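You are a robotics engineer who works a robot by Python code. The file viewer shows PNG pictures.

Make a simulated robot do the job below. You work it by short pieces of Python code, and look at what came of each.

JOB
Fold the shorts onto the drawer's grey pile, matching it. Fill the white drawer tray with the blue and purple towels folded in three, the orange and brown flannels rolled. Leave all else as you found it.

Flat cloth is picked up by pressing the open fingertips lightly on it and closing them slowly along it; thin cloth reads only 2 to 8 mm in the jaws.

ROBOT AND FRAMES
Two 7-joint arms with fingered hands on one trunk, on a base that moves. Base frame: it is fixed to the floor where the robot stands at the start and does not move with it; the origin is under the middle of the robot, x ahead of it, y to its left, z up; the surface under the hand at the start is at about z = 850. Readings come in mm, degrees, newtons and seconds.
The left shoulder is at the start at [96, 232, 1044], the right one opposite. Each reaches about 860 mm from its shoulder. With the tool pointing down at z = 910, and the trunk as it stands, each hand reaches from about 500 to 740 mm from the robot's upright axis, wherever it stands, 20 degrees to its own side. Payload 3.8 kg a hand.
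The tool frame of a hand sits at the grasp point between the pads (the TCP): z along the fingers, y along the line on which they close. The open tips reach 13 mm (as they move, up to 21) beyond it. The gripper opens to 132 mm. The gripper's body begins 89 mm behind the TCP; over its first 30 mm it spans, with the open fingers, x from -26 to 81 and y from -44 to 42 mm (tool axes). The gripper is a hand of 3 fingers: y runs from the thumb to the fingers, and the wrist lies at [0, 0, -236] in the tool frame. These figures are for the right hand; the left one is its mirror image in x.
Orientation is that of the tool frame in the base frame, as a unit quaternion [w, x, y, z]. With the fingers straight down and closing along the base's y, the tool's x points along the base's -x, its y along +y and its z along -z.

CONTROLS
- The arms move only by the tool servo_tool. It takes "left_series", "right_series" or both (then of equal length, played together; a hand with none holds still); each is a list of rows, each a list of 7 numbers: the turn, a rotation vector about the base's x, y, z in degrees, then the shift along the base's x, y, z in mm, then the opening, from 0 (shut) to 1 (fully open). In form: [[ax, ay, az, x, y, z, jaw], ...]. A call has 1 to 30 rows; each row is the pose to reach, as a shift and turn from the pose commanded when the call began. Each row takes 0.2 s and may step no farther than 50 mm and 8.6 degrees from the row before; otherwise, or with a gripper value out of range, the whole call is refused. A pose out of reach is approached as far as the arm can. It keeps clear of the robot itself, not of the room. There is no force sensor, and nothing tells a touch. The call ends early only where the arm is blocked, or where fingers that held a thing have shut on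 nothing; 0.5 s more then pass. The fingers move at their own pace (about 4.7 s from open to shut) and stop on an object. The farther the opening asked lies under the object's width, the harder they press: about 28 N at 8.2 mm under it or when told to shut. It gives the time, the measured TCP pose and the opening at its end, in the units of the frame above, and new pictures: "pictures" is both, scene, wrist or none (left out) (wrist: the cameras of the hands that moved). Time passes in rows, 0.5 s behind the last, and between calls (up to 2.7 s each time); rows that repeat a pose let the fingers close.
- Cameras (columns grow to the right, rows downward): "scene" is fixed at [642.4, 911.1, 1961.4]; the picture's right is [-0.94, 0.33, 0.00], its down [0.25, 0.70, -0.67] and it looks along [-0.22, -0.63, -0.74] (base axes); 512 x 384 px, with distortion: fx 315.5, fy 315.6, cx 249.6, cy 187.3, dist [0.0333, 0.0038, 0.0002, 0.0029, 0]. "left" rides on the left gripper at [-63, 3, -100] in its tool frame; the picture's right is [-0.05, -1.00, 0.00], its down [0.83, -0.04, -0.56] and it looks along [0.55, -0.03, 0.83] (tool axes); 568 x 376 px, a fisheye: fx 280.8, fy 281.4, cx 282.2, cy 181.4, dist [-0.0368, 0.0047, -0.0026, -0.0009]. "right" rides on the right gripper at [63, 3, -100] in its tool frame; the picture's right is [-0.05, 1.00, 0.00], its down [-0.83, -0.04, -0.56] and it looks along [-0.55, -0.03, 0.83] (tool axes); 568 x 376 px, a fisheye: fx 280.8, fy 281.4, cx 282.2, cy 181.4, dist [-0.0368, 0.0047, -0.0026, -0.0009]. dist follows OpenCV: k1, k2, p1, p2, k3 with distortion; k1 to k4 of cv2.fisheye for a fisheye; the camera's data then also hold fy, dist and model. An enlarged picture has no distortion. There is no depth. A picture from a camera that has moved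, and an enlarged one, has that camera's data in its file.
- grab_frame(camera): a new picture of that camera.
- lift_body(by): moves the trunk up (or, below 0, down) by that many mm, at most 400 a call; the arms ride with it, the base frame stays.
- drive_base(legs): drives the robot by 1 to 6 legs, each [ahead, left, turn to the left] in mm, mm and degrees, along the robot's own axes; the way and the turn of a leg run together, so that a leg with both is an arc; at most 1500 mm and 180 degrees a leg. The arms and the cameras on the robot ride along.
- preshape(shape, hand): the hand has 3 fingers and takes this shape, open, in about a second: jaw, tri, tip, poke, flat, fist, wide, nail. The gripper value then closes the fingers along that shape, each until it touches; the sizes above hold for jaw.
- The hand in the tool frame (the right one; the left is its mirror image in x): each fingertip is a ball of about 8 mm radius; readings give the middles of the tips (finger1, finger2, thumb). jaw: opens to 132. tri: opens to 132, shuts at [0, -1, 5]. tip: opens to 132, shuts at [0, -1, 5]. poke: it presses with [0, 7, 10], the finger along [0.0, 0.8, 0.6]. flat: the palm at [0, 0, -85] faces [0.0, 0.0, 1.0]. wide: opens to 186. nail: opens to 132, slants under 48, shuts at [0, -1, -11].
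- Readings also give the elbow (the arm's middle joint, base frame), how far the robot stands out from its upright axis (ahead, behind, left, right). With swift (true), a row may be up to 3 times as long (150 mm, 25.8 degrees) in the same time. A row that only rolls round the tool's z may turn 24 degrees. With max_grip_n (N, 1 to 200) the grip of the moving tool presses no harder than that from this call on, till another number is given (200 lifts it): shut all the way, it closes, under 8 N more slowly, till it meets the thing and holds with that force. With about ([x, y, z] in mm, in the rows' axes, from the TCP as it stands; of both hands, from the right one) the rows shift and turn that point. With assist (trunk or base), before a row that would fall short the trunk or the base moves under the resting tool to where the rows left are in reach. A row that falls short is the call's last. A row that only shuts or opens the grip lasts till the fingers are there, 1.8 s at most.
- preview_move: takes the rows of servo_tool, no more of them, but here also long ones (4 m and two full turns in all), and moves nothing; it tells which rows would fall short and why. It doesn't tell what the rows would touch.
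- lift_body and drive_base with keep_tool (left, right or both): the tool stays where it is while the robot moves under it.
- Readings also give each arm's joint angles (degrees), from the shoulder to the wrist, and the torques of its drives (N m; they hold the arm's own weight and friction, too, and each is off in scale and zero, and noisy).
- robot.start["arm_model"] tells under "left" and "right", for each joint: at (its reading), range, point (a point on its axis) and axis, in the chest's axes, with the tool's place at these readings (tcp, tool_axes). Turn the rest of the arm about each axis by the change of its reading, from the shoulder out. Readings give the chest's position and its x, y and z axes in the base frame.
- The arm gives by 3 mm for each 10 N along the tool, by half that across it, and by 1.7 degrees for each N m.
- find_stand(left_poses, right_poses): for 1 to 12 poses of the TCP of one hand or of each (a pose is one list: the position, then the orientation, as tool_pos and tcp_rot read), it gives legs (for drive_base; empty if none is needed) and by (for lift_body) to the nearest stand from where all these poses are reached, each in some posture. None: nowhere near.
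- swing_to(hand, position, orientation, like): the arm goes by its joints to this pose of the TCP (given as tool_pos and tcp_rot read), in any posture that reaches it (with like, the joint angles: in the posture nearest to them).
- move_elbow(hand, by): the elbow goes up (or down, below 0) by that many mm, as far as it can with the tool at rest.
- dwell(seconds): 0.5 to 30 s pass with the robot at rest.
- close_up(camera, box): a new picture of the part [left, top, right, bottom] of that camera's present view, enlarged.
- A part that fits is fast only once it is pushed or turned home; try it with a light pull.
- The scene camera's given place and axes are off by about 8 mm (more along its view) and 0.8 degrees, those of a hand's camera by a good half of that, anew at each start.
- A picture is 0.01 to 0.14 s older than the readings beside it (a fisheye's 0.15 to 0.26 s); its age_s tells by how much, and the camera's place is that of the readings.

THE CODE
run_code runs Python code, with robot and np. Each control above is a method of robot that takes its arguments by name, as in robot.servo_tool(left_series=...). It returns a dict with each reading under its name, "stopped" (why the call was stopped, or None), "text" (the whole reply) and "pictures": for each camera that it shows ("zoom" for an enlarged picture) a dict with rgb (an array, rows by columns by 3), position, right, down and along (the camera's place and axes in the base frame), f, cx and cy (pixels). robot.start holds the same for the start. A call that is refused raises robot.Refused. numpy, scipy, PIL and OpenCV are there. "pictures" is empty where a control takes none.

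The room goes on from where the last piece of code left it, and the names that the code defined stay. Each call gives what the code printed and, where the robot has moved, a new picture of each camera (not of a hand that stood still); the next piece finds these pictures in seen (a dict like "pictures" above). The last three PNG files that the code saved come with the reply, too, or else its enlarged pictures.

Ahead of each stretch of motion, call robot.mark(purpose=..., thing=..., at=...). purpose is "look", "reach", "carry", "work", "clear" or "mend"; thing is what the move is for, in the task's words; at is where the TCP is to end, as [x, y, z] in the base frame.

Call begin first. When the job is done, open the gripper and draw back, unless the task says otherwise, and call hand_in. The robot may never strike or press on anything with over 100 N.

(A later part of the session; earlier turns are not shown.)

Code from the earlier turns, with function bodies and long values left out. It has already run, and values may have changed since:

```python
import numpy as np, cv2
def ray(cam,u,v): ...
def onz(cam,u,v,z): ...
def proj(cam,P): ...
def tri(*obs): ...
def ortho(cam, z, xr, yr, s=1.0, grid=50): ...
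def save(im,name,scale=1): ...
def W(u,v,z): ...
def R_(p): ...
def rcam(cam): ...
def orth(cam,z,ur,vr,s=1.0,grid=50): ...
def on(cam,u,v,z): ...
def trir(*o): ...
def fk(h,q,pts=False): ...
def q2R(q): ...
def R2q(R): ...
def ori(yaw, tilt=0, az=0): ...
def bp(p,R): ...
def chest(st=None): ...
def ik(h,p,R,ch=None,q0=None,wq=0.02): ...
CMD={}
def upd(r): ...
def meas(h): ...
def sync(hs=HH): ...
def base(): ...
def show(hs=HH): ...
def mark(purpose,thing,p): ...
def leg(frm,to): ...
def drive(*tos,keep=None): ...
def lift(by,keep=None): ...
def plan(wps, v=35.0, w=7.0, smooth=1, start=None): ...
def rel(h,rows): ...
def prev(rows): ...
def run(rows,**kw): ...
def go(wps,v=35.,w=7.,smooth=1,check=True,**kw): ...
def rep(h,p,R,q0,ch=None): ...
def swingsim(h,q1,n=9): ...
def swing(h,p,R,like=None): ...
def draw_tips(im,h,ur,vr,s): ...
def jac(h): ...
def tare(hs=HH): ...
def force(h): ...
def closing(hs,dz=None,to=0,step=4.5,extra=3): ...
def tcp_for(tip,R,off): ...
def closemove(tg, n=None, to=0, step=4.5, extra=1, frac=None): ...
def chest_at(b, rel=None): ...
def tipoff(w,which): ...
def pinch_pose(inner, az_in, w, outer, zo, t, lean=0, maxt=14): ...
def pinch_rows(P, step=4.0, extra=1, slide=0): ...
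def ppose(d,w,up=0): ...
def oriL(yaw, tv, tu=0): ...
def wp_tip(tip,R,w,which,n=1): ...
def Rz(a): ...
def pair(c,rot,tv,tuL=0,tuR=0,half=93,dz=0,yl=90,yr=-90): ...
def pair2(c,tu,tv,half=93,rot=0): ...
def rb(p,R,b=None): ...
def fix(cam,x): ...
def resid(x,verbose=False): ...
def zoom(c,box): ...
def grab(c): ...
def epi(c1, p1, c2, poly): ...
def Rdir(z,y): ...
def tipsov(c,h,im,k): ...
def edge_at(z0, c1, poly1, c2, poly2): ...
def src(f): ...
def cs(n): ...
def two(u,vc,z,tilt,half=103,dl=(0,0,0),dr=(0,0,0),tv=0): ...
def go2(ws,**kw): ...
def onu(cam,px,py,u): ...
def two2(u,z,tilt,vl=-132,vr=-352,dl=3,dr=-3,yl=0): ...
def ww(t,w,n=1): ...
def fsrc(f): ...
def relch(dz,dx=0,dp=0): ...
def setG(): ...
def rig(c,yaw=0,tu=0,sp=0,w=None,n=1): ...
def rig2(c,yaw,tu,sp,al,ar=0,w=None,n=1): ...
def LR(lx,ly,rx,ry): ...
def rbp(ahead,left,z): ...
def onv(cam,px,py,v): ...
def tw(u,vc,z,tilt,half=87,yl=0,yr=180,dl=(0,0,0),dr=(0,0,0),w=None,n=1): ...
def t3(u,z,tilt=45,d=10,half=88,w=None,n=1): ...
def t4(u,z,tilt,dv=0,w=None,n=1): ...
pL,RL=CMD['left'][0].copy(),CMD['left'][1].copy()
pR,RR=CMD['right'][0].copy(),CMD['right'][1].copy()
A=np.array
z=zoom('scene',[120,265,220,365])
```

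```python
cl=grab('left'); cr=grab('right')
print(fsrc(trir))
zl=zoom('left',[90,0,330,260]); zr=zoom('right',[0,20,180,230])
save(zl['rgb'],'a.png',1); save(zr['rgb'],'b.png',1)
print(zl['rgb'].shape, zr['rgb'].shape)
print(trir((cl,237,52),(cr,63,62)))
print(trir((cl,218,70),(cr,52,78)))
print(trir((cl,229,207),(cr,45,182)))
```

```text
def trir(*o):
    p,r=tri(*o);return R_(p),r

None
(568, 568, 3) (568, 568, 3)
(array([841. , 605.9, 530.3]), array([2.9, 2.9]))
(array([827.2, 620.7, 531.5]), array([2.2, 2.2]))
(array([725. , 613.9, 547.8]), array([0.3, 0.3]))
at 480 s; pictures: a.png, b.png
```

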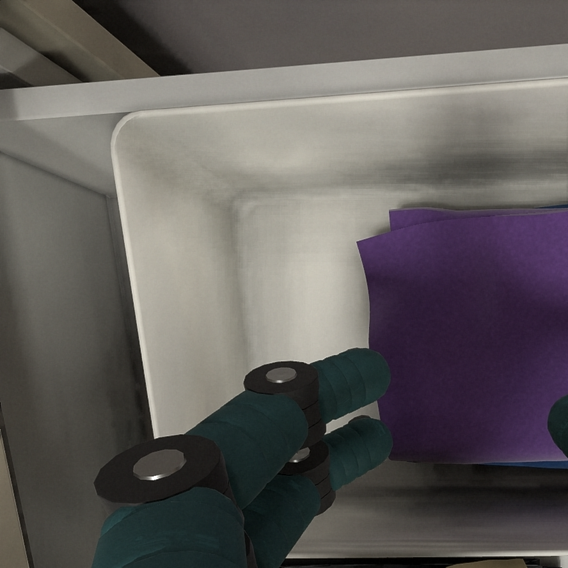

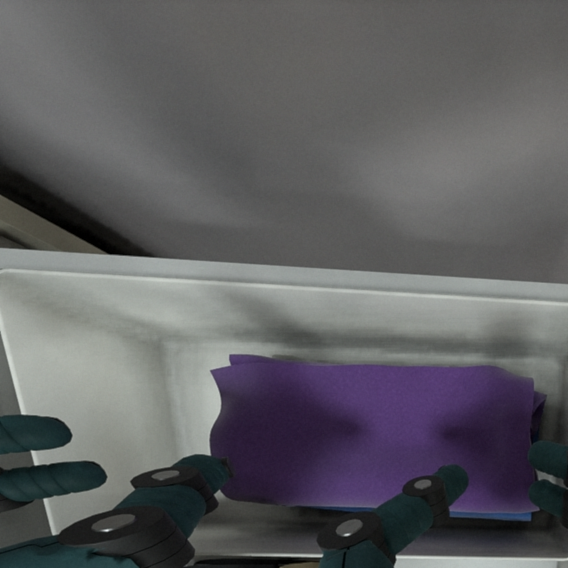

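```python
print(fsrc(oriL)); print(fsrc(rbp)); print(fsrc(ori)); print(fsrc(plan)); print(fsrc(ppose)); print(fsrc(pinch_rows)); print(fsrc(drive))
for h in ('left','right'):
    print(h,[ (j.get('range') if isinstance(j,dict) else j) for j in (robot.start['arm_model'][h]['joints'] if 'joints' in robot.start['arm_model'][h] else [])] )
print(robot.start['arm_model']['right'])
```

```text
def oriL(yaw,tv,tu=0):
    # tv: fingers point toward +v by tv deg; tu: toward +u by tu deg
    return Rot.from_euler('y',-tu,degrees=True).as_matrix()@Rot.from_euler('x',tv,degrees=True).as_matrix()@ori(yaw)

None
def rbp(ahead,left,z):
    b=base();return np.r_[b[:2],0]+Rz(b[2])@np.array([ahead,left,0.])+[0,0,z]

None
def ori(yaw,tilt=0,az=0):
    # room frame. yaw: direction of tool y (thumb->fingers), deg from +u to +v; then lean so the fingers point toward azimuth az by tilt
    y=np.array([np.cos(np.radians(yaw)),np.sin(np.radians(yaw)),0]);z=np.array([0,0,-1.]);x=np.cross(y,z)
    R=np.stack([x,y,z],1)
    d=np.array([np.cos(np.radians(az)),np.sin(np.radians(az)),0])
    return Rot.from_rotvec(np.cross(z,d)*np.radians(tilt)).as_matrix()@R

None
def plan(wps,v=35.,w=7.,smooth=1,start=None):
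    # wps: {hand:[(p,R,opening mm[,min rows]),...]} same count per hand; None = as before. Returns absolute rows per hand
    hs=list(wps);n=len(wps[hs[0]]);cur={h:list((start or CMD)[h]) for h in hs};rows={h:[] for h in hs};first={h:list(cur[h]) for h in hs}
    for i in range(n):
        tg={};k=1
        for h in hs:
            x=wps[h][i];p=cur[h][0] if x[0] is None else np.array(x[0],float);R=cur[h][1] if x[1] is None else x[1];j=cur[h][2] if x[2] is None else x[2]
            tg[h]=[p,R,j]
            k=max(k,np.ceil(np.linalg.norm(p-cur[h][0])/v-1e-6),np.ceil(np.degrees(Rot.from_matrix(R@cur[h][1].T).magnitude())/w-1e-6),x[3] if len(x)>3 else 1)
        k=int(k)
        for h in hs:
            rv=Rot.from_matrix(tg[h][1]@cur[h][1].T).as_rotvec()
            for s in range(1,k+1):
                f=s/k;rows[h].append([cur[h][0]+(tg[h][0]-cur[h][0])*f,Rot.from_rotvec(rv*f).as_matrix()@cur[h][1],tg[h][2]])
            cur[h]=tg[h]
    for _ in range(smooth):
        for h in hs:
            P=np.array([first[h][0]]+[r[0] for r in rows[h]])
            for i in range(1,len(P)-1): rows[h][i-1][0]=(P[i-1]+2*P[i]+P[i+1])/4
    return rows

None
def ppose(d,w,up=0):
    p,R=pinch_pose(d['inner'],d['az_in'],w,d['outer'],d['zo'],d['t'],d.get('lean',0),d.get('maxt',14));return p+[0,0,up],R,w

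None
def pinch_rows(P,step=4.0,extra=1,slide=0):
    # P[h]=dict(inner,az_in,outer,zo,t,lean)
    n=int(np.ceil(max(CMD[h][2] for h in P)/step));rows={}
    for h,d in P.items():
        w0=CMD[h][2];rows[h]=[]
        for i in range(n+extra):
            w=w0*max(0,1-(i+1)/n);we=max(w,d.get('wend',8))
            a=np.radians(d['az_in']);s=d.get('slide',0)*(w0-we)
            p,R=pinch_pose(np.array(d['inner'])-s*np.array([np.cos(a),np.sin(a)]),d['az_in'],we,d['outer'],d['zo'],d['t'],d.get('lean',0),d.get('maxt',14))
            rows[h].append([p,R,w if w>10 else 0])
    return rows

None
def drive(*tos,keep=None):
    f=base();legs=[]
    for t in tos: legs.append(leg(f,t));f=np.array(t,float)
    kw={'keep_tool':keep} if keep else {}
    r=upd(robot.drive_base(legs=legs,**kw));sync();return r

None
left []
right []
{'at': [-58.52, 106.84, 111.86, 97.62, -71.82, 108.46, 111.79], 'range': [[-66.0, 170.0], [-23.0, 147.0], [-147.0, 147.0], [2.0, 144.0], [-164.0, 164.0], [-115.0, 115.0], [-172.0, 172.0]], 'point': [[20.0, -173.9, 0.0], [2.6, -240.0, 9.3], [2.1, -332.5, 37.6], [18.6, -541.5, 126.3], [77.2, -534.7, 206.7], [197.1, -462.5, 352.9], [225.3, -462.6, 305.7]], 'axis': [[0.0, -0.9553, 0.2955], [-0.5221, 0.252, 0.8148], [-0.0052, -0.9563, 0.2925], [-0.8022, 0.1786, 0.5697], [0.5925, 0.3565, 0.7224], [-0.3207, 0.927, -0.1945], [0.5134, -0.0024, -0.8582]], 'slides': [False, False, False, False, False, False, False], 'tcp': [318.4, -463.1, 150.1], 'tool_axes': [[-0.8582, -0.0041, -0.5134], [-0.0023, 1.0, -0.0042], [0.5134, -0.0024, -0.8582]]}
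at 480 s; pictures: none, as the robot has not moved
```

```python
hd=base()[2]
mark('clear','white drawer tray',tuple(rbp(450,110,960)))
RLa=Rz(hd)@oriL(90,0,32);RRa=Rz(hd)@oriL(-90,0,32);RLb=Rz(hd)@oriL(90,0,38);RRb=Rz(hd)@oriL(-90,0,38)
RL0=CMD['left'][1];RR0=CMD['right'][1]
wps={'left':[((730,525,730),RL0,46),((650,485,865),RLa,50),(rbp(450,110,960),RLb,50)],
     'right':[((738,350,735),RR0,40),((680,305,865),RRa,50),(rbp(450,-100,960),RRb,50)]}
r=go(wps,v=40)
show(['left','right'])
z=zoom('scene',[120,265,220,365]); save(z['rgb'],'a.png',1)
z=zoom('scene',[68,105,148,185]); save(z['rgb'],'b.png',1)
z=zoom('scene',[42,160,152,270]); save(z['rgb'],'c.png',1)
```

```text
13 rows: every row is in reach
left tcp [531.7 446.1 959.8] cmd [531.4 446.  960. ] z [ 0.57  0.23 -0.79] y [-0.37  0.93  0.  ] w 49.5 elbow [ 333.   683.6 1133. ] 
   q [127.9, 66.3, -65.2, 140.7, -102.6, 99.1, 11.5] tq [14.37, 2.28, 4.5, -1.7, -0.32, -0.06, -0.09] 
   tips [[-11.9, 33.2, 4.7], [11.9, 32.9, 4.6], [0.2, -34.3, 3.6]]
right tcp [609.6 250.6 959.6] cmd [609.4 251.1 960. ] z [ 0.57  0.23 -0.79] y [ 0.38 -0.93 -0.  ] w 49.5 elbow [ 637.9  -53.4 1123. ] 
   q [125.9, 63.4, -62.7, 139.8, -103.2, 101.7, 11.9] tq [14.59, 1.42, 4.07, -2.35, -0.49, 0.2, -0.12] 
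   tips [[12.1, 32.8, 4.4], [-12.3, 32.8, 5.1], [0.0, -34.1, 4.4]]
base [154.4 176.8  21.8] chest [ 199.  195. 1030.] trunk [-331.0, 150.0] out [480.0, 280.0, 470.0, 460.0] t 483.0
at 483 s; pictures: scene, right, left, a.png, b.png, c.png
```

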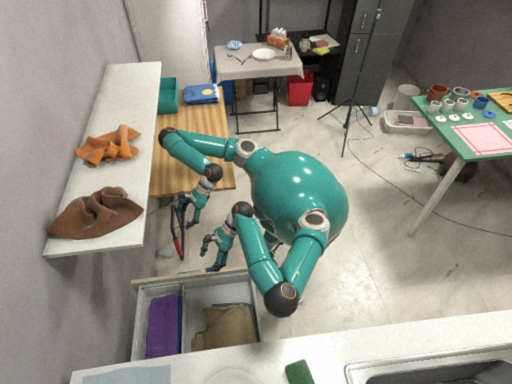

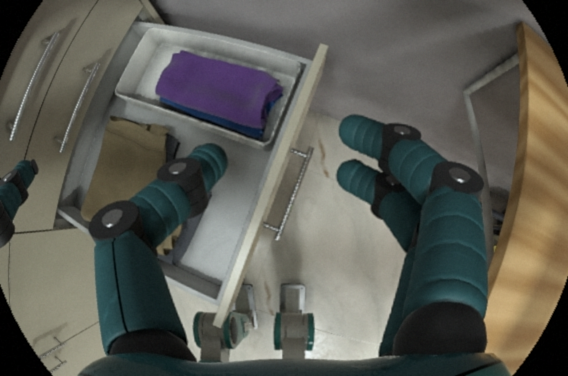

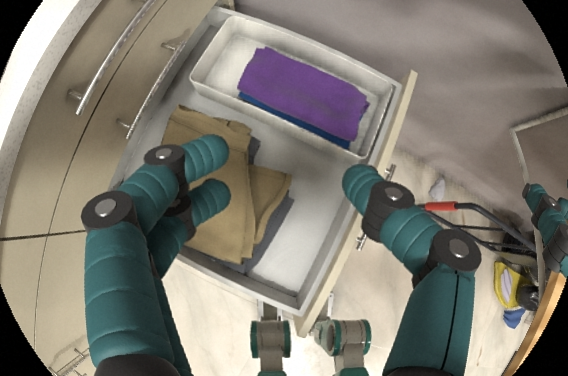

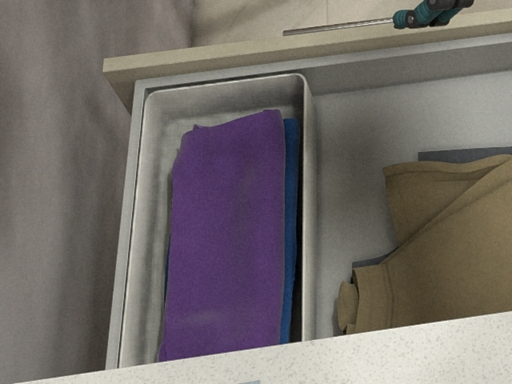

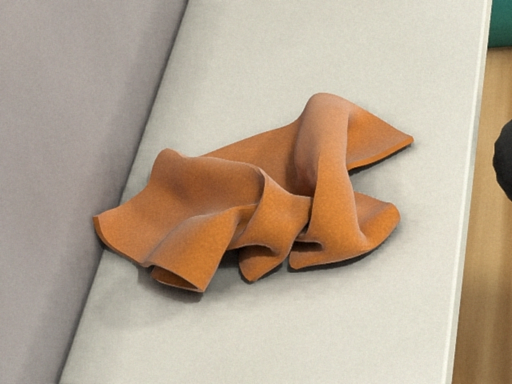

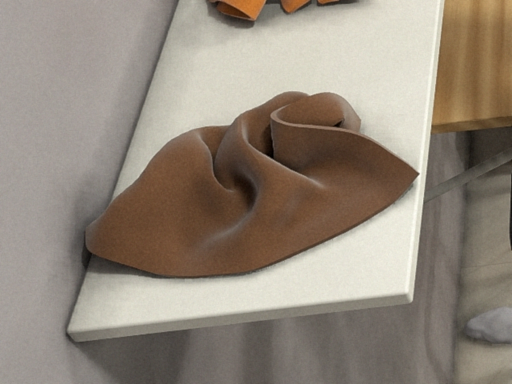

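```python
zo_=zoom('scene',[68,105,148,185])
for n,p in dict(A=(413,140),e2=(350,171),e1=(365,108),e1b=(300,122),e1c=(215,152),B=(290,264),f=(398,210),W=(97,217)).items():
    print(n,np.round(on(zo_,p[0],p[1],1181)))
im=orth(zo_,1181,(660,960),(-130,170),2.5,50)
save(im,'a.png',1)
print(fsrc(pinch_pose)); print(fsrc(tipoff)); print(fsrc(wp_tip)); print(fsrc(rep)); print(fsrc(ik)); print(fsrc(chest_at))
```

```text
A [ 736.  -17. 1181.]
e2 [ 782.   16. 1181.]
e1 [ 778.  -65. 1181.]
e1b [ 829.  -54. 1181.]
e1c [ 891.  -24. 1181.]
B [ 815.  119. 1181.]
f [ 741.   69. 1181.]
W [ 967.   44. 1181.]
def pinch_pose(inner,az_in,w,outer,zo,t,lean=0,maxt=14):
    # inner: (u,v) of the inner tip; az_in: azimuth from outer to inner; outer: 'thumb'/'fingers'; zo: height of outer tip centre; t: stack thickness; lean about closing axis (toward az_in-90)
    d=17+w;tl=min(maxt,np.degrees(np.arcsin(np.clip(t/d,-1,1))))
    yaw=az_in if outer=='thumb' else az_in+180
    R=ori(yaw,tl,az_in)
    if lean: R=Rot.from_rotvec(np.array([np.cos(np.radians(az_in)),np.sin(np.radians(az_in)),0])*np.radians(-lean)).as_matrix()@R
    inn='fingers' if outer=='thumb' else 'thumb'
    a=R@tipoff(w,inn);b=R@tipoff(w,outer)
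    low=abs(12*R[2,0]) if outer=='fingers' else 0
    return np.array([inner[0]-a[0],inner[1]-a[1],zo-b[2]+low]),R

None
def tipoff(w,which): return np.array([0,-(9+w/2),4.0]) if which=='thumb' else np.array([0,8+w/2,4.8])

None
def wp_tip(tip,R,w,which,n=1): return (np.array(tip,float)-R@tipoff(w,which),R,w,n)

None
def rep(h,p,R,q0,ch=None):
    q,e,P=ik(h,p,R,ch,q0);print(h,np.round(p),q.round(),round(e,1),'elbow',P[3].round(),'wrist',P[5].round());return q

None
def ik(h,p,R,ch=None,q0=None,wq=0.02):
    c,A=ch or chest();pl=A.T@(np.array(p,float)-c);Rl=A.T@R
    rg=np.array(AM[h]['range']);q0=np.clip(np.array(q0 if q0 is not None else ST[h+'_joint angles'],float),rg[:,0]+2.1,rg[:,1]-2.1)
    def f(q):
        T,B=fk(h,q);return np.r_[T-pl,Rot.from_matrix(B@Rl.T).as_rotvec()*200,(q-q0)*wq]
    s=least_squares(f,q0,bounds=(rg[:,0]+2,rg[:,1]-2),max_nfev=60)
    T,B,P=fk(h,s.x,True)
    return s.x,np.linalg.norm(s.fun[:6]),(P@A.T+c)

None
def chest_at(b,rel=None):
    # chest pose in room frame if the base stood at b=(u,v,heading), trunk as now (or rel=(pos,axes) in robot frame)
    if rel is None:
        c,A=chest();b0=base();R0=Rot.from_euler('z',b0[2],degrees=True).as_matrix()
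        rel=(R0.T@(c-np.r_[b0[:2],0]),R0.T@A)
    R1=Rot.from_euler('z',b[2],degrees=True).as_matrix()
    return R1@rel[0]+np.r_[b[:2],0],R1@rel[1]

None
at 483 s; pictures: a.png
```

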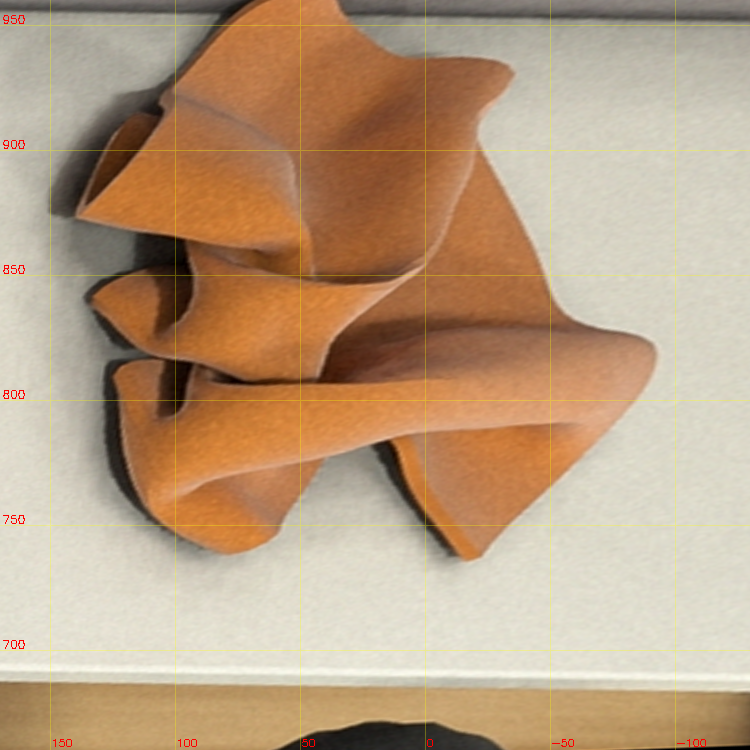

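```python
print(fsrc(cs))
import linecache
ks=[k for k in linecache.cache.keys() if 'site-packages' not in k and '/lib/' not in k]
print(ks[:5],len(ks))
```

```text
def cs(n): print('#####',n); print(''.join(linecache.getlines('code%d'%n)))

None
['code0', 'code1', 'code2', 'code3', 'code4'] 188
at 483 s; pictures: none, as the robot has not moved
```

```python
mark('reach','orange flannel',(728,-28,1292))
drive((106,-20,0)); lift(150); show()
rows=plan({'right':[((580,-100,1220),oriL(-90,0,42),50),((650,-60,1300),oriL(-90,0,42),56),((728,-28,1292),oriL(-90,0,40),60)]},35)
prev(rows)
```

```text
left tcp [ 561.1   89.7 1106.8] cmd [ 561.1   89.7 1106.8] z [ 0.61  0.   -0.79] y [0. 1. 0.] w 49.5 elbow [ 404.7  384.6 1245. ] 
   q [92.5, 56.3, -57.8, 128.1, -112.8, 98.6, -2.3] tq [16.7, 5.23, 4.83, 0.08, -0.35, -0.21, -0.01] 
   tips [[-11.9, 33.2, 4.7], [11.9, 32.9, 4.6], [0.2, -34.3, 3.6]]
right tcp [ 559.1 -120.4 1106.5] cmd [ 559.1 -120.4 1106.5] z [ 0.61  0.   -0.79] y [ 0. -1.  0.] w 49.5 elbow [ 408.2 -415.4 1245. ] 
   q [93.2, 54.6, -58.2, 127.4, -112.8, 99.1, -1.3] tq [16.97, 2.85, 4.74, -0.73, -0.53, 0.04, -0.01] 
   tips [[12.1, 32.8, 4.4], [-12.3, 32.8, 5.1], [0.0, -34.1, 4.4]]
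base [103.7 -18.6  -0.2] chest [  90.  -19. 1183.] trunk [-481.0, 1.0] out [480.0, 280.0, 470.0, 460.0] t 487.9
11 rows: every row is in reach
at 488 s; pictures: scene, right, left
```

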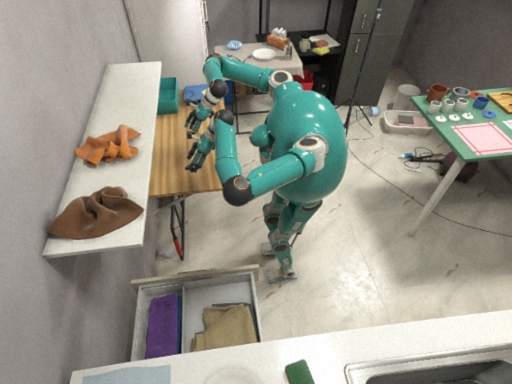

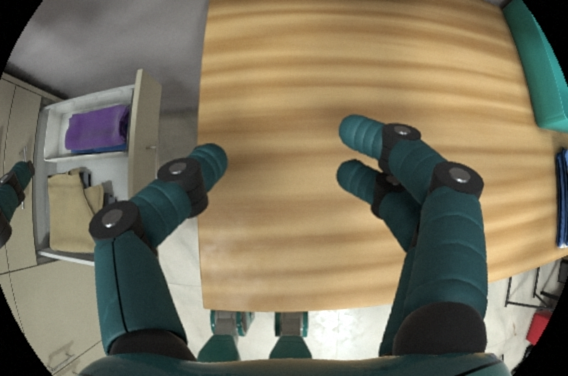

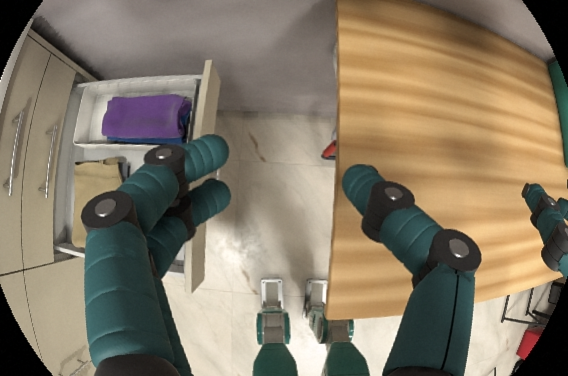

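```python
r=run(rows); show(['right'])
r1=grab('right'); save(r1['rgb'],'r.png',1.8)
b=zoom('right',[130,0,430,300]); save(b['rgb'],'b.png',1.6)
```

```text
right tcp [ 726.5  -27.5 1295. ] cmd [ 728.  -28. 1292.] z [ 0.64 -0.   -0.76] y [-0. -1.  0.] w 59.2 elbow [ 421.6 -249.1 1347. ] 
   q [119.3, 30.2, -62.1, 59.9, -109.4, 92.1, -36.6] tq [20.28, 4.46, 3.82, -0.68, -0.64, -0.66, 0.01] 
   tips [[12.4, 37.2, 5.0], [-11.4, 38.7, 5.5], [-0.2, -38.4, 4.0]]
base [103.7 -18.6  -0.2] chest [  89.  -19. 1183.] trunk [-481.0, 1.0] out [640.0, 280.0, 470.0, 310.0] t 490.6
at 491 s; pictures: scene, right, r.png, b.png
```

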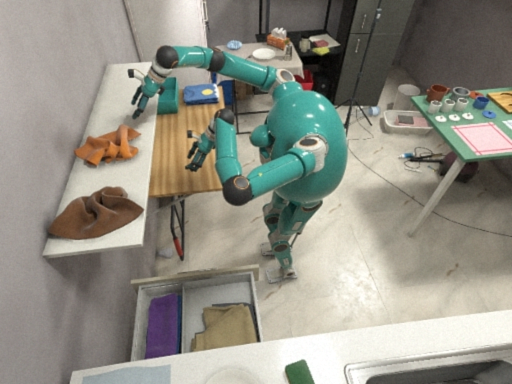

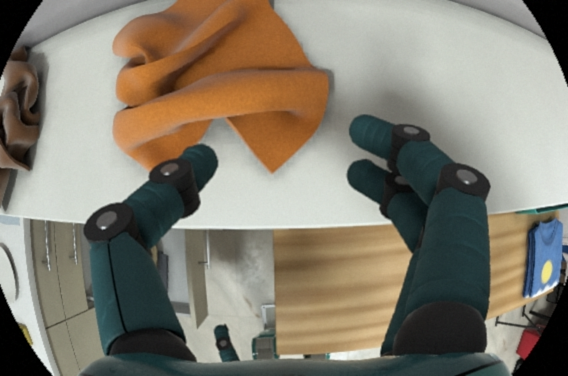

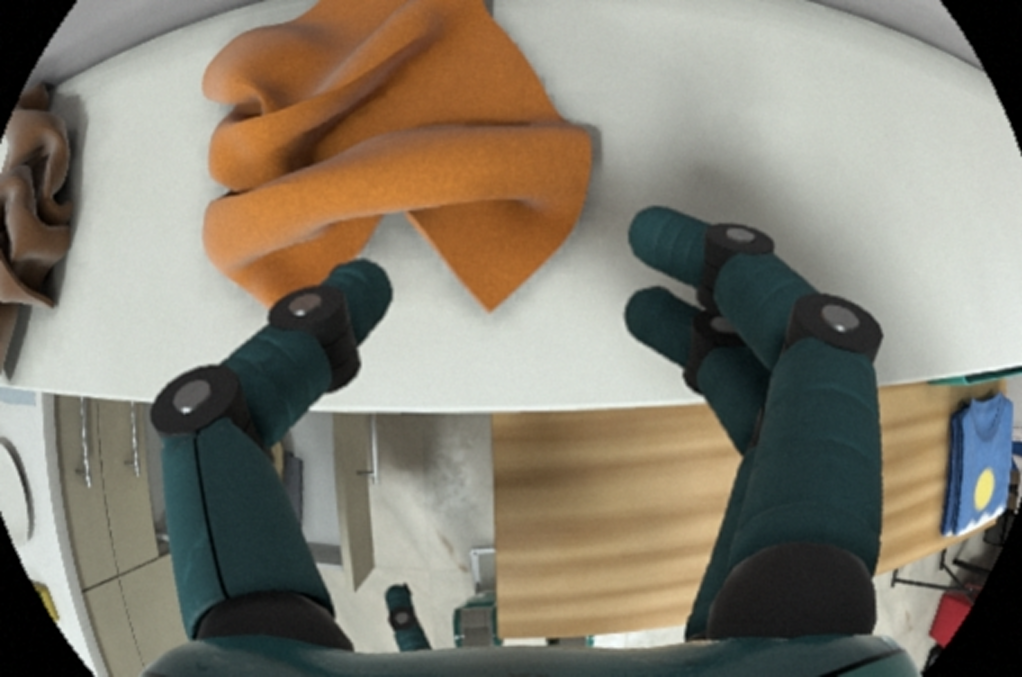

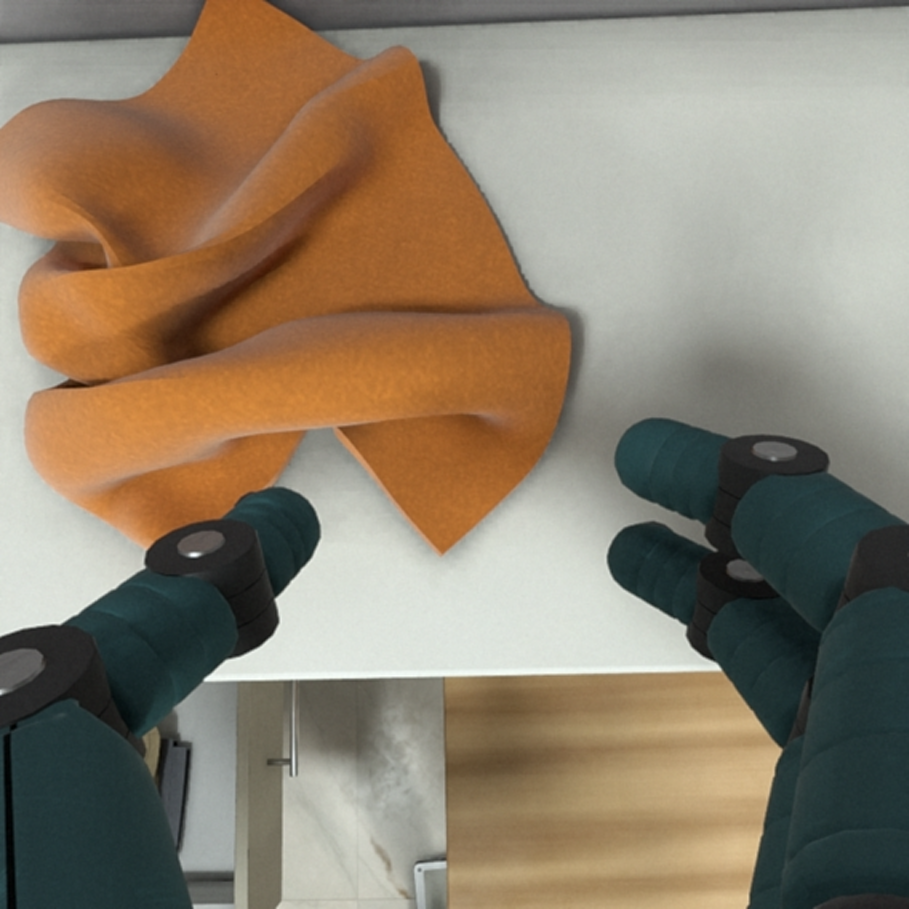

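```python
s=1.6
print('A',trir((b,443/s,553/s),(zo_,413.5,140)))
for n,p in dict(A=(443,553),e2=(336,429),e1=(545,455),e1b=(570,320),e1c=(530,298),e1d=(435,125),ridge=(440,370),shelf=(443,677)).items():
    print(n,[on(b,p[0]/s,p[1]/s,z).round() for z in (1180,1195,1215)])
z2=zoom('scene',[112,118,146,152]); save(z2['rgb'],'a.png',1.6)
b2=zoom('right',[210,80,340,210]); save(b2['rgb'],'b.png',1.5)
```

```text
A (array([ 735.8,  -15.1, 1182.2]), array([0.6, 0.6]))
A [array([ 737.,  -15., 1180.]), array([ 735.,  -16., 1195.]), array([ 732.,  -17., 1215.])]
e2 [array([ 788.,   26., 1180.]), array([ 783.,   23., 1195.]), array([ 776.,   18., 1215.])]
e1 [array([ 774.,  -56., 1180.]), array([ 769.,  -54., 1195.]), array([ 764.,  -52., 1215.])]
e1b [array([ 828.,  -68., 1180.]), array([ 820.,  -66., 1195.]), array([ 810.,  -63., 1215.])]
e1c [array([ 838.,  -53., 1180.]), array([ 830.,  -52., 1195.]), array([ 819.,  -50., 1215.])]
e1d [array([ 915.,  -17., 1180.]), array([ 902.,  -18., 1195.]), array([ 884.,  -19., 1215.])]
ridge [array([ 810.,  -16., 1180.]), array([ 804.,  -17., 1195.]), array([ 795.,  -18., 1215.])]
shelf [array([ 689.,  -13., 1180.]), array([ 690.,  -14., 1195.]), array([ 692.,  -16., 1215.])]
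at 491 s; pictures: a.png, b.png
```

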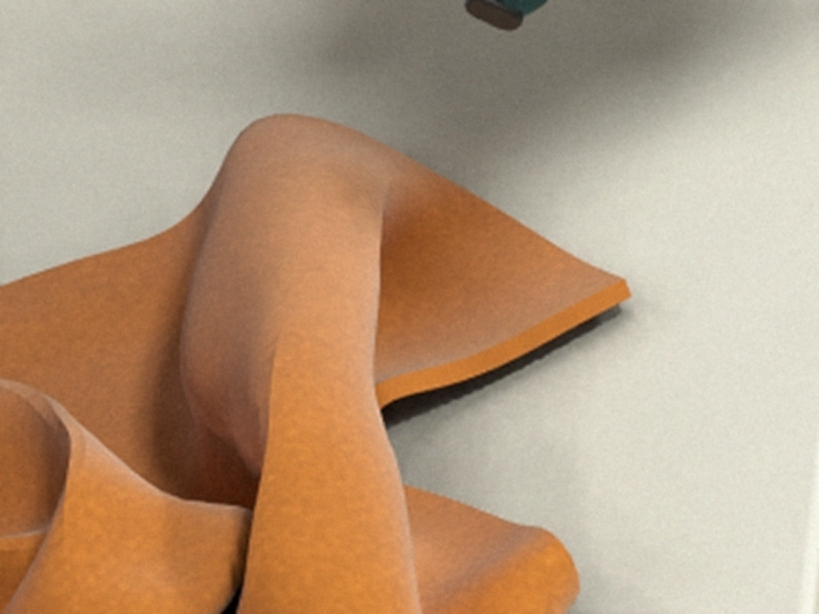

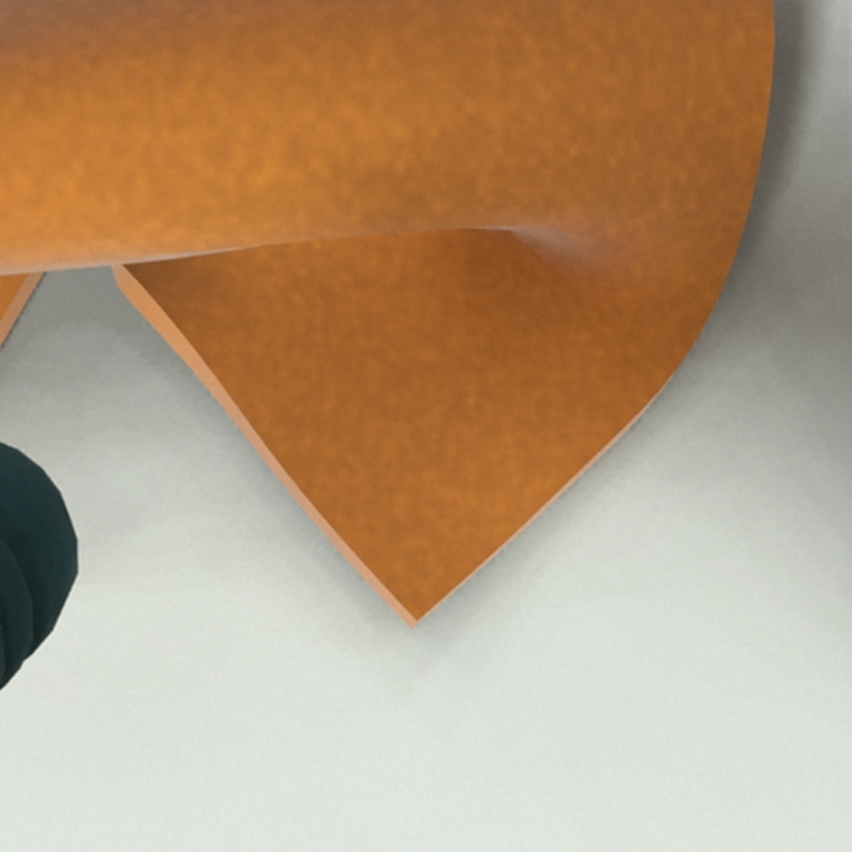

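```python
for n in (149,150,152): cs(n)
print(fsrc(force)); print(fsrc(closing)); print(fsrc(closemove))
P={'right':dict(inner=(767,-31),az_in=-90,outer='thumb',zo=1190.5,t=12,lean=-35,slide=0,wend=6,maxt=17)}
p,R,w=ppose(P['right'],48,0);print(p,R[:,2],R[:,1])
for nm,o in (('f1',[12,8+24,5]),('f2',[-12,8+24,5]),('th',[0,-9-24,4])): print(nm,(p+R@np.array(o)).round(1))
prev(plan({'right':[ppose(P['right'],48,40),ppose(P['right'],48,4)]},22))
```

```text
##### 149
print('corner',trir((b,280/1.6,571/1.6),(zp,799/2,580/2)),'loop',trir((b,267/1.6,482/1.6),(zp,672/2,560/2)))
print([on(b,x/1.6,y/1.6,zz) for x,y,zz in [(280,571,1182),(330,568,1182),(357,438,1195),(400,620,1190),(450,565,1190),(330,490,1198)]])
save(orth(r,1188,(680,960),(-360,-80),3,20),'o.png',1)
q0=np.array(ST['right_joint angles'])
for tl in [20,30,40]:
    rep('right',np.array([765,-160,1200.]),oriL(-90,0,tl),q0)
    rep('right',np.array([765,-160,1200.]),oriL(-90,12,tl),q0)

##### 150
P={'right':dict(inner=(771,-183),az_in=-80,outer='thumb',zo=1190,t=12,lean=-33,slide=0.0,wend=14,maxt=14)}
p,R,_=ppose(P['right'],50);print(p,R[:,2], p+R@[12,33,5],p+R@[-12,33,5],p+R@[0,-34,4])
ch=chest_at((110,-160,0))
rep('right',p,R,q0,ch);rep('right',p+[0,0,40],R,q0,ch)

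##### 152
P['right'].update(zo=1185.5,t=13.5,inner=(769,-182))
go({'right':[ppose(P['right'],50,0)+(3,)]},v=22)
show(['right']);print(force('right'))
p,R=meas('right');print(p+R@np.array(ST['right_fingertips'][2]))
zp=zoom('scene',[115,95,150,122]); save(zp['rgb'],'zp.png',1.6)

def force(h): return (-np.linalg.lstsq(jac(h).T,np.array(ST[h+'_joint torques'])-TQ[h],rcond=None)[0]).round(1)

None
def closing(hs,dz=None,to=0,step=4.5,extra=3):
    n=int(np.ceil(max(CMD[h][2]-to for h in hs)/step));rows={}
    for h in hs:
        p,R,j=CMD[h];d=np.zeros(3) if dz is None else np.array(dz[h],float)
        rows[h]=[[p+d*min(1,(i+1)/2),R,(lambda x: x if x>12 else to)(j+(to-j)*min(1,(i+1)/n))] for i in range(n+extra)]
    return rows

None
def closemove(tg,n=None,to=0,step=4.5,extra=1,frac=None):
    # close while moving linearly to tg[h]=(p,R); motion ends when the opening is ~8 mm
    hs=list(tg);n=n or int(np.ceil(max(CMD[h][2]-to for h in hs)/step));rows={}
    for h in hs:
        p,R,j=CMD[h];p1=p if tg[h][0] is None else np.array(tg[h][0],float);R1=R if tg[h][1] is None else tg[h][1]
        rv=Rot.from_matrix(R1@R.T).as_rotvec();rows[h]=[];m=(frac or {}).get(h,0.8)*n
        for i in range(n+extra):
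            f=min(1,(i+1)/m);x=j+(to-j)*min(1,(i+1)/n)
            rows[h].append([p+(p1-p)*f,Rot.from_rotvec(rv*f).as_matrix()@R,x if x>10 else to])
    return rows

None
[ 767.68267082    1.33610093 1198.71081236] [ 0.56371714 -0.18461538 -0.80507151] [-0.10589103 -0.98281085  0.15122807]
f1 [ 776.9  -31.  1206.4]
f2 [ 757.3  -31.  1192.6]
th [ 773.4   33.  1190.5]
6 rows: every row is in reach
at 491 s; pictures: scene
```

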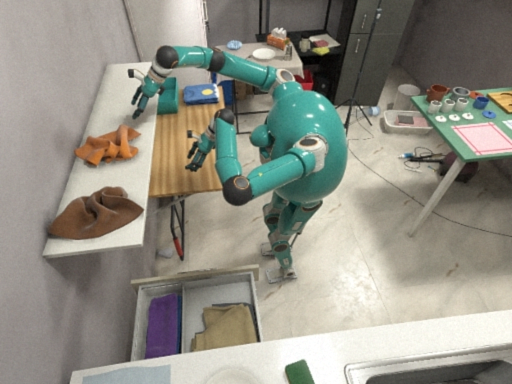

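```python
P={'right':dict(inner=(767,-29),az_in=-77,outer='thumb',zo=1190.5,t=12,lean=-34,slide=0,wend=6,maxt=17)}
p,R,w=ppose(P['right'],46,0)
for nm,o in (('f1',[12,8+23,5]),('f2',[-12,8+23,5]),('th',[0,-9-23,4])): print(nm,(p+R@np.array(o)).round(1))
mark('reach','orange flannel',tuple(p))
tare()
a=ppose(P['right'],46,35); a=(a[0]+[-14,0,0],a[1],46)
go({'right':[a,ppose(P['right'],46,1)+(4,)]},v=22)
show(['right']);print(force('right'))
b=zoom('right',[170,50,400,280]); save(b['rgb'],'b.png',1.4)
z2=zoom('scene',[112,112,152,152]); save(z2['rgb'],'a.png',1.6)
```

```text
f1 [ 776.8  -26.8 1206.3]
f2 [ 757.4  -31.3 1192.9]
th [ 759.2   32.8 1190.5]
8 rows: every row is in reach
right tcp [7.5840e+02 1.2000e+00 1.2033e+03] cmd [ 760.6    1.7 1199.8] z [ 0.58 -0.06 -0.81] y [ 0.12 -0.98  0.15] w 45.5 elbow [ 431.6 -199.3 1308.2] 
   q [115.4, 20.0, -67.5, 47.4, -110.5, 86.8, -48.7] tq [19.98, 4.34, 3.21, -0.39, -0.28, -0.27, -0.06] 
   tips [[12.1, 30.5, 5.8], [-12.2, 31.3, 4.8], [-0.3, -32.4, 3.7]]
base [103.7 -18.6  -0.2] chest [  88.  -19. 1183.] trunk [-481.0, 1.0] out [680.0, 280.0, 470.0, 300.0] t 492.6
[2.1 0.9 0.7]
at 493 s; pictures: scene, right, b.png, a.png
```

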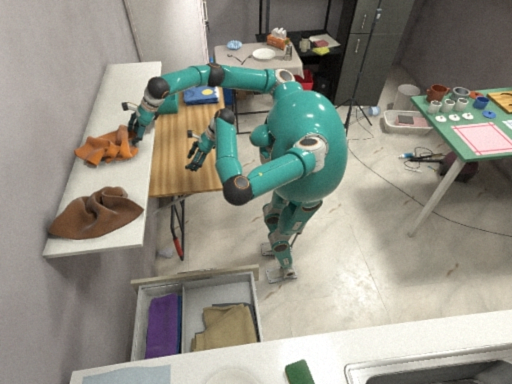

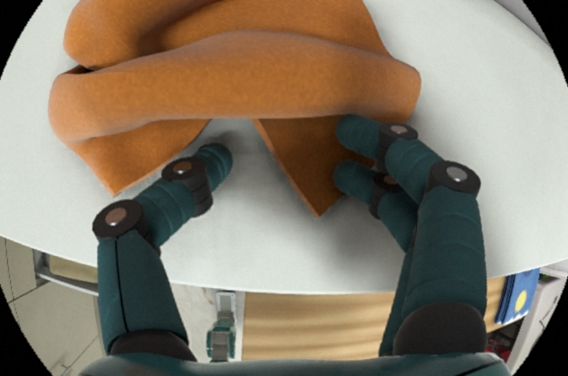

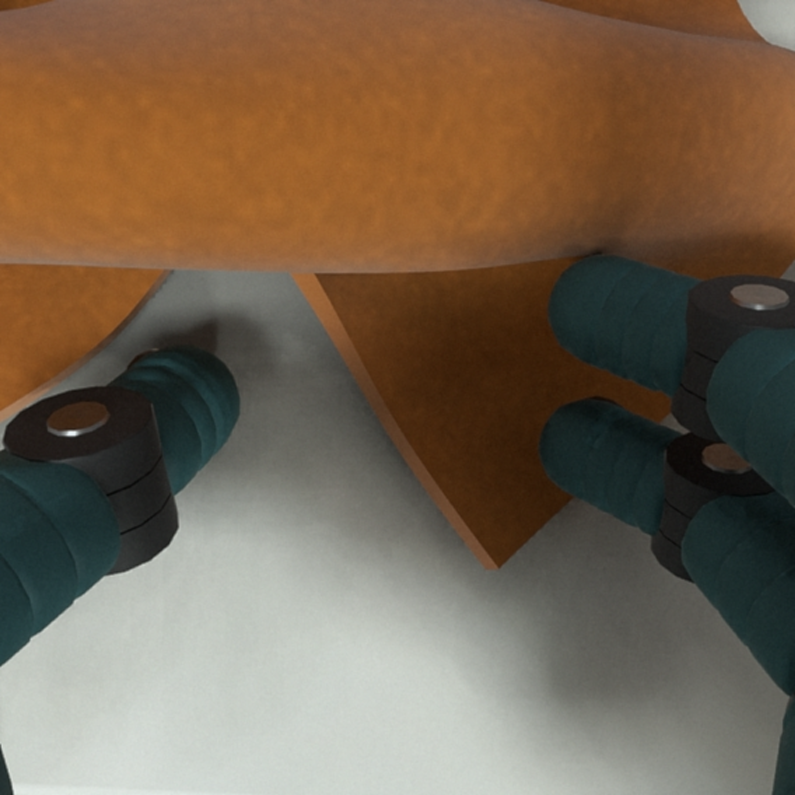

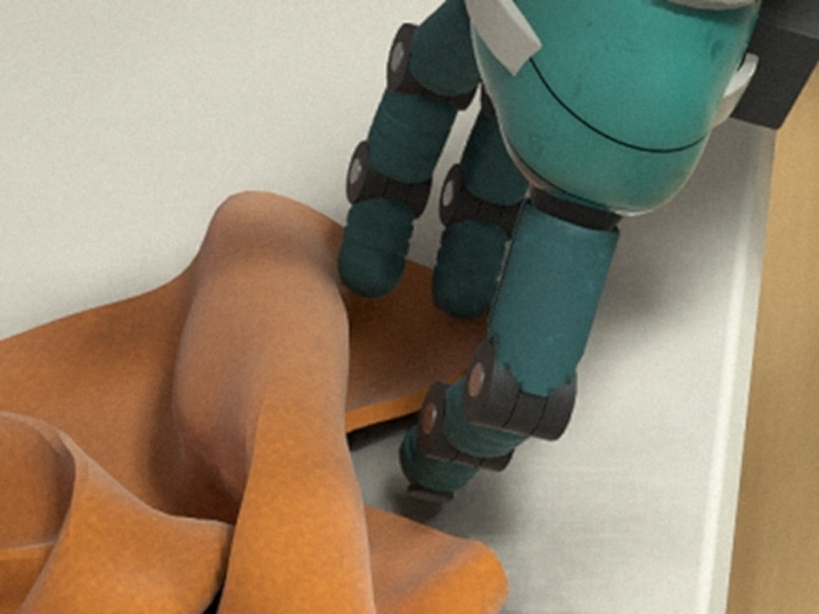

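```python
P['right'].update(zo=1188,t=11.5,inner=(769,-27))
mark('reach','orange flannel',(766,-15,1196))
run(pinch_rows(P,step=4.5,extra=2),max_grip_n=28)
show(['right']);print(force('right'))
b=zoom('right',[170,50,400,280]); save(b['rgb'],'b.png',1.4)
z2=zoom('scene',[100,112,152,172]); save(z2['rgb'],'a.png',1.6)
```

```text
right tcp [ 763.4  -15.5 1200.4] cmd [ 765.6  -15.6 1194.1] z [ 0.59 -0.16 -0.79] y [ 0.05 -0.97  0.24] w 8.8 elbow [ 429.9 -190.5 1309.1] 
   q [116.3, 18.6, -70.8, 45.4, -112.9, 88.8, -48.2] tq [16.5, 3.31, 2.19, -0.69, 0.54, 0.29, 0.05] 
   tips [[11.8, 7.6, 3.3], [-12.1, 6.9, 2.0], [0.4, -4.5, 0.5]]
base [103.6 -18.6  -0.2] chest [  88.  -19. 1183.] trunk [-481.0, 1.0] out [680.0, 280.0, 470.0, 310.0] t 495.3
[2.6 1.7 6.1]
at 495 s; pictures: scene, right, b.png, a.png
```

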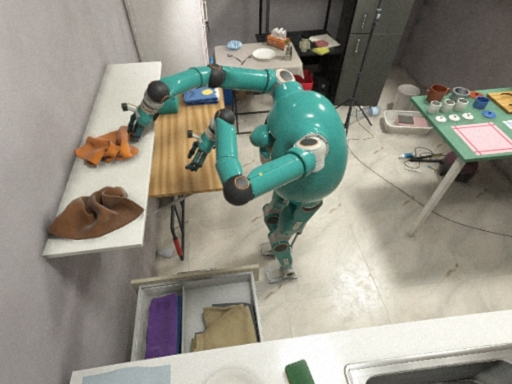

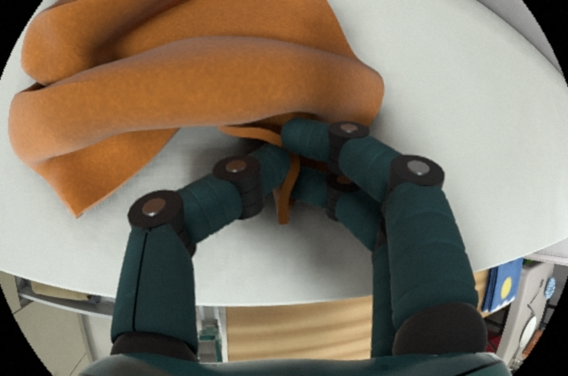

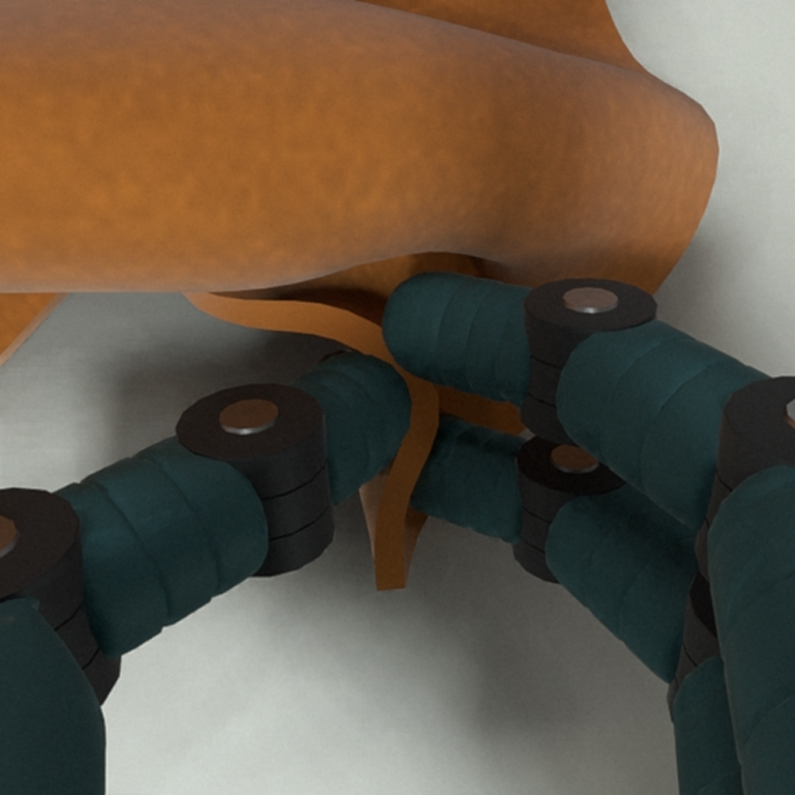

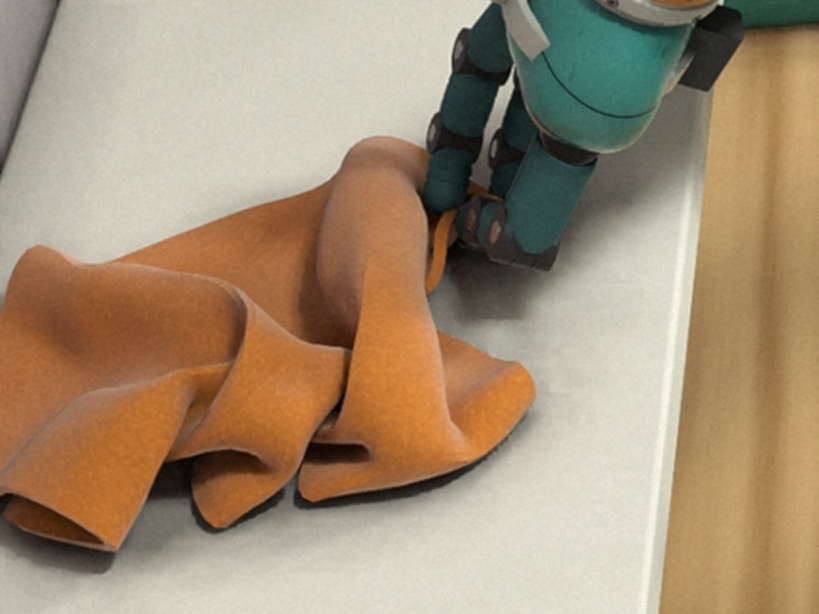

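```python
rc=grab('right')
print('B',trir((rc,77,215),(z2,528/1.6,372/1.6)),on(rc,77,215,1182),on(rc,77,215,1200))
mark('reach','orange flannel',(715,75,1275))
Rr=CMD['right'][1]
r=go({'right':[((760,-25,1215),Rr,None,2),((745,-70,1232),oriL(-100,0,38),None),((735,-125,1240),oriL(-110,0,38),None)],
      'left':[((575,100,1215),oriL(90,0,42),50),((645,95,1285),oriL(90,0,42),50),((712,75,1275),oriL(90,0,38),50)]},v=30)
show()
l1=grab('left'); save(l1['rgb'],'l.png',1.8)
z2=zoom('scene',[68,100,158,190]); save(z2['rgb'],'a.png',1.8)
```

```text
B (array([ 737. ,   84. , 1195.5]), array([0.4, 0.4])) [ 735.6   92.3 1182. ] [ 737.9   81.4 1200. ]
11 rows: every row is in reach
left tcp [ 709.4   75.5 1277.6] cmd [ 712.   75. 1275.] z [ 0.62 -0.   -0.79] y [-0.  1. -0.] w 49.5 elbow [ 417.6  299.8 1330. ] 
   q [112.8, 45.2, -59.3, 76.8, -106.3, 94.4, -35.6] tq [19.32, 6.18, 4.75, -0.22, -0.39, -0.49, -0.03] 
   tips [[-11.9, 33.2, 4.7], [11.9, 32.9, 4.6], [0.2, -34.3, 3.6]]
right tcp [ 734.1 -124.9 1243. ] cmd [ 735. -125. 1240.] z [ 0.62 -0.   -0.79] y [-0.27 -0.94 -0.21] w 2.5 elbow [ 423.3 -343.3 1310. ] 
   q [109.0, 44.9, -60.4, 75.6, -108.6, 90.3, -17.3] tq [21.29, 3.04, 4.7, -1.02, -0.55, -0.59, -0.11] 
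   tips [[11.7, 7.1, 3.6], [-11.9, 8.0, 3.5], [0.2, -5.0, 1.5]]
base [103.7 -18.6  -0.2] chest [  89.  -19. 1183.] trunk [-481.0, 1.0] out [650.0, 280.0, 390.0, 400.0] t 498.6
at 499 s; pictures: scene, right, left, l.png, a.png
```

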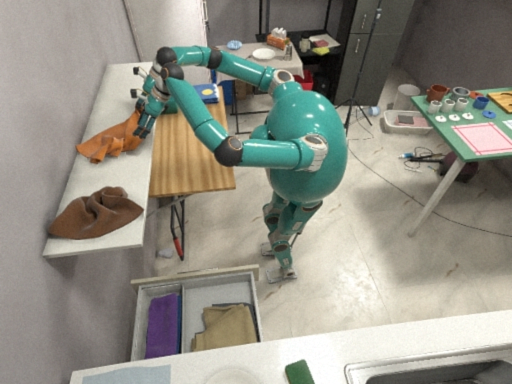

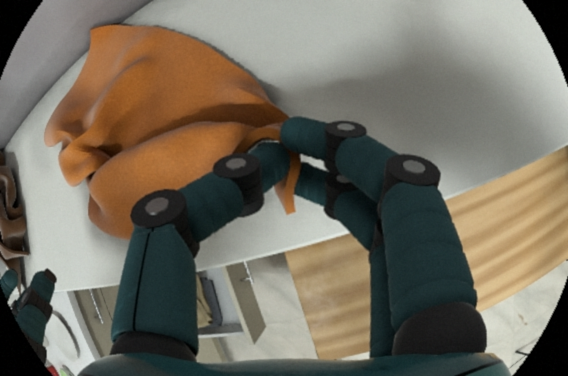

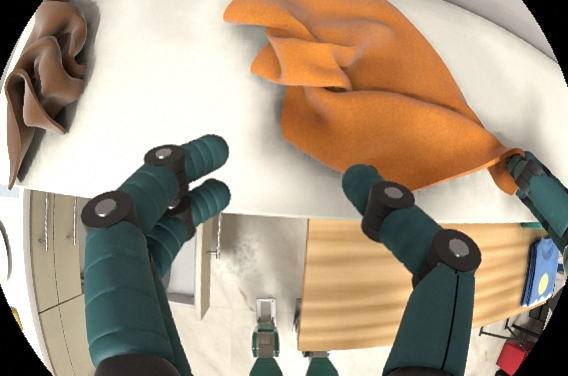

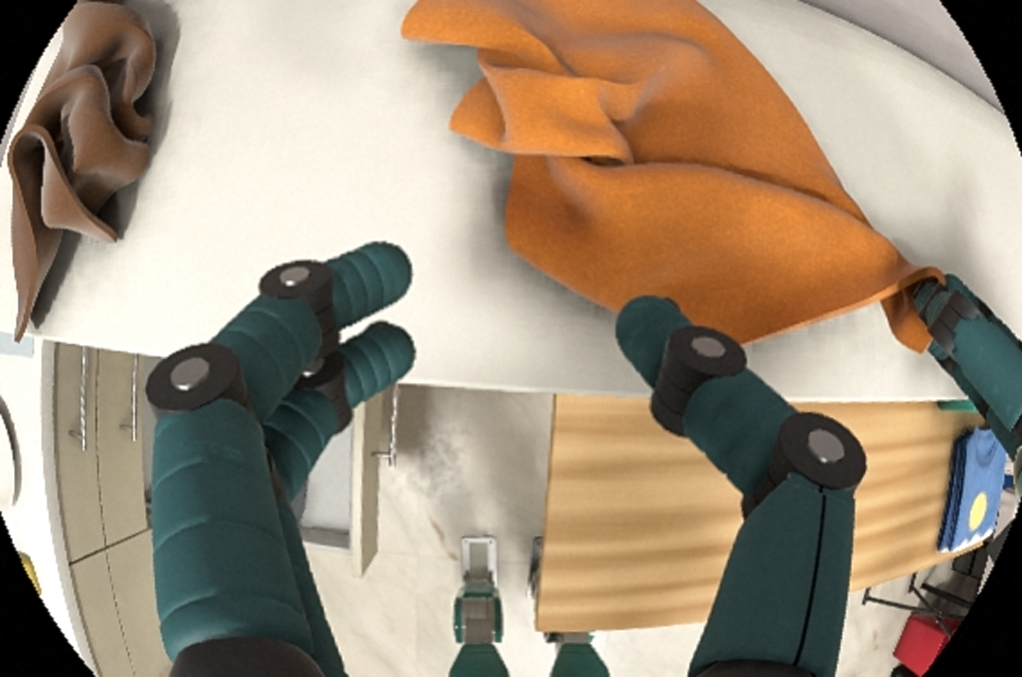

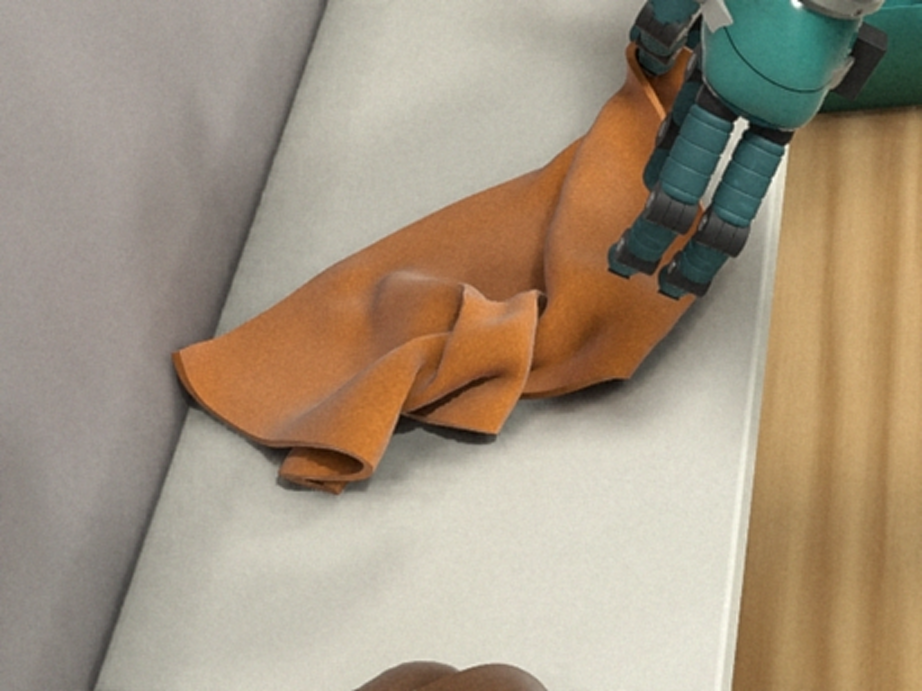

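```python
a=zoom('left',[260,60,460,260]); save(a['rgb'],'a.png',1.6)
b=zoom('right',[40,20,300,280]); save(b['rgb'],'b.png',1.6)
save(orth(l1,1185,(660,960),(-150,170),2.5,50),'o.png',1)
```

```text
at 499 s; pictures: a.png, b.png, o.png
```

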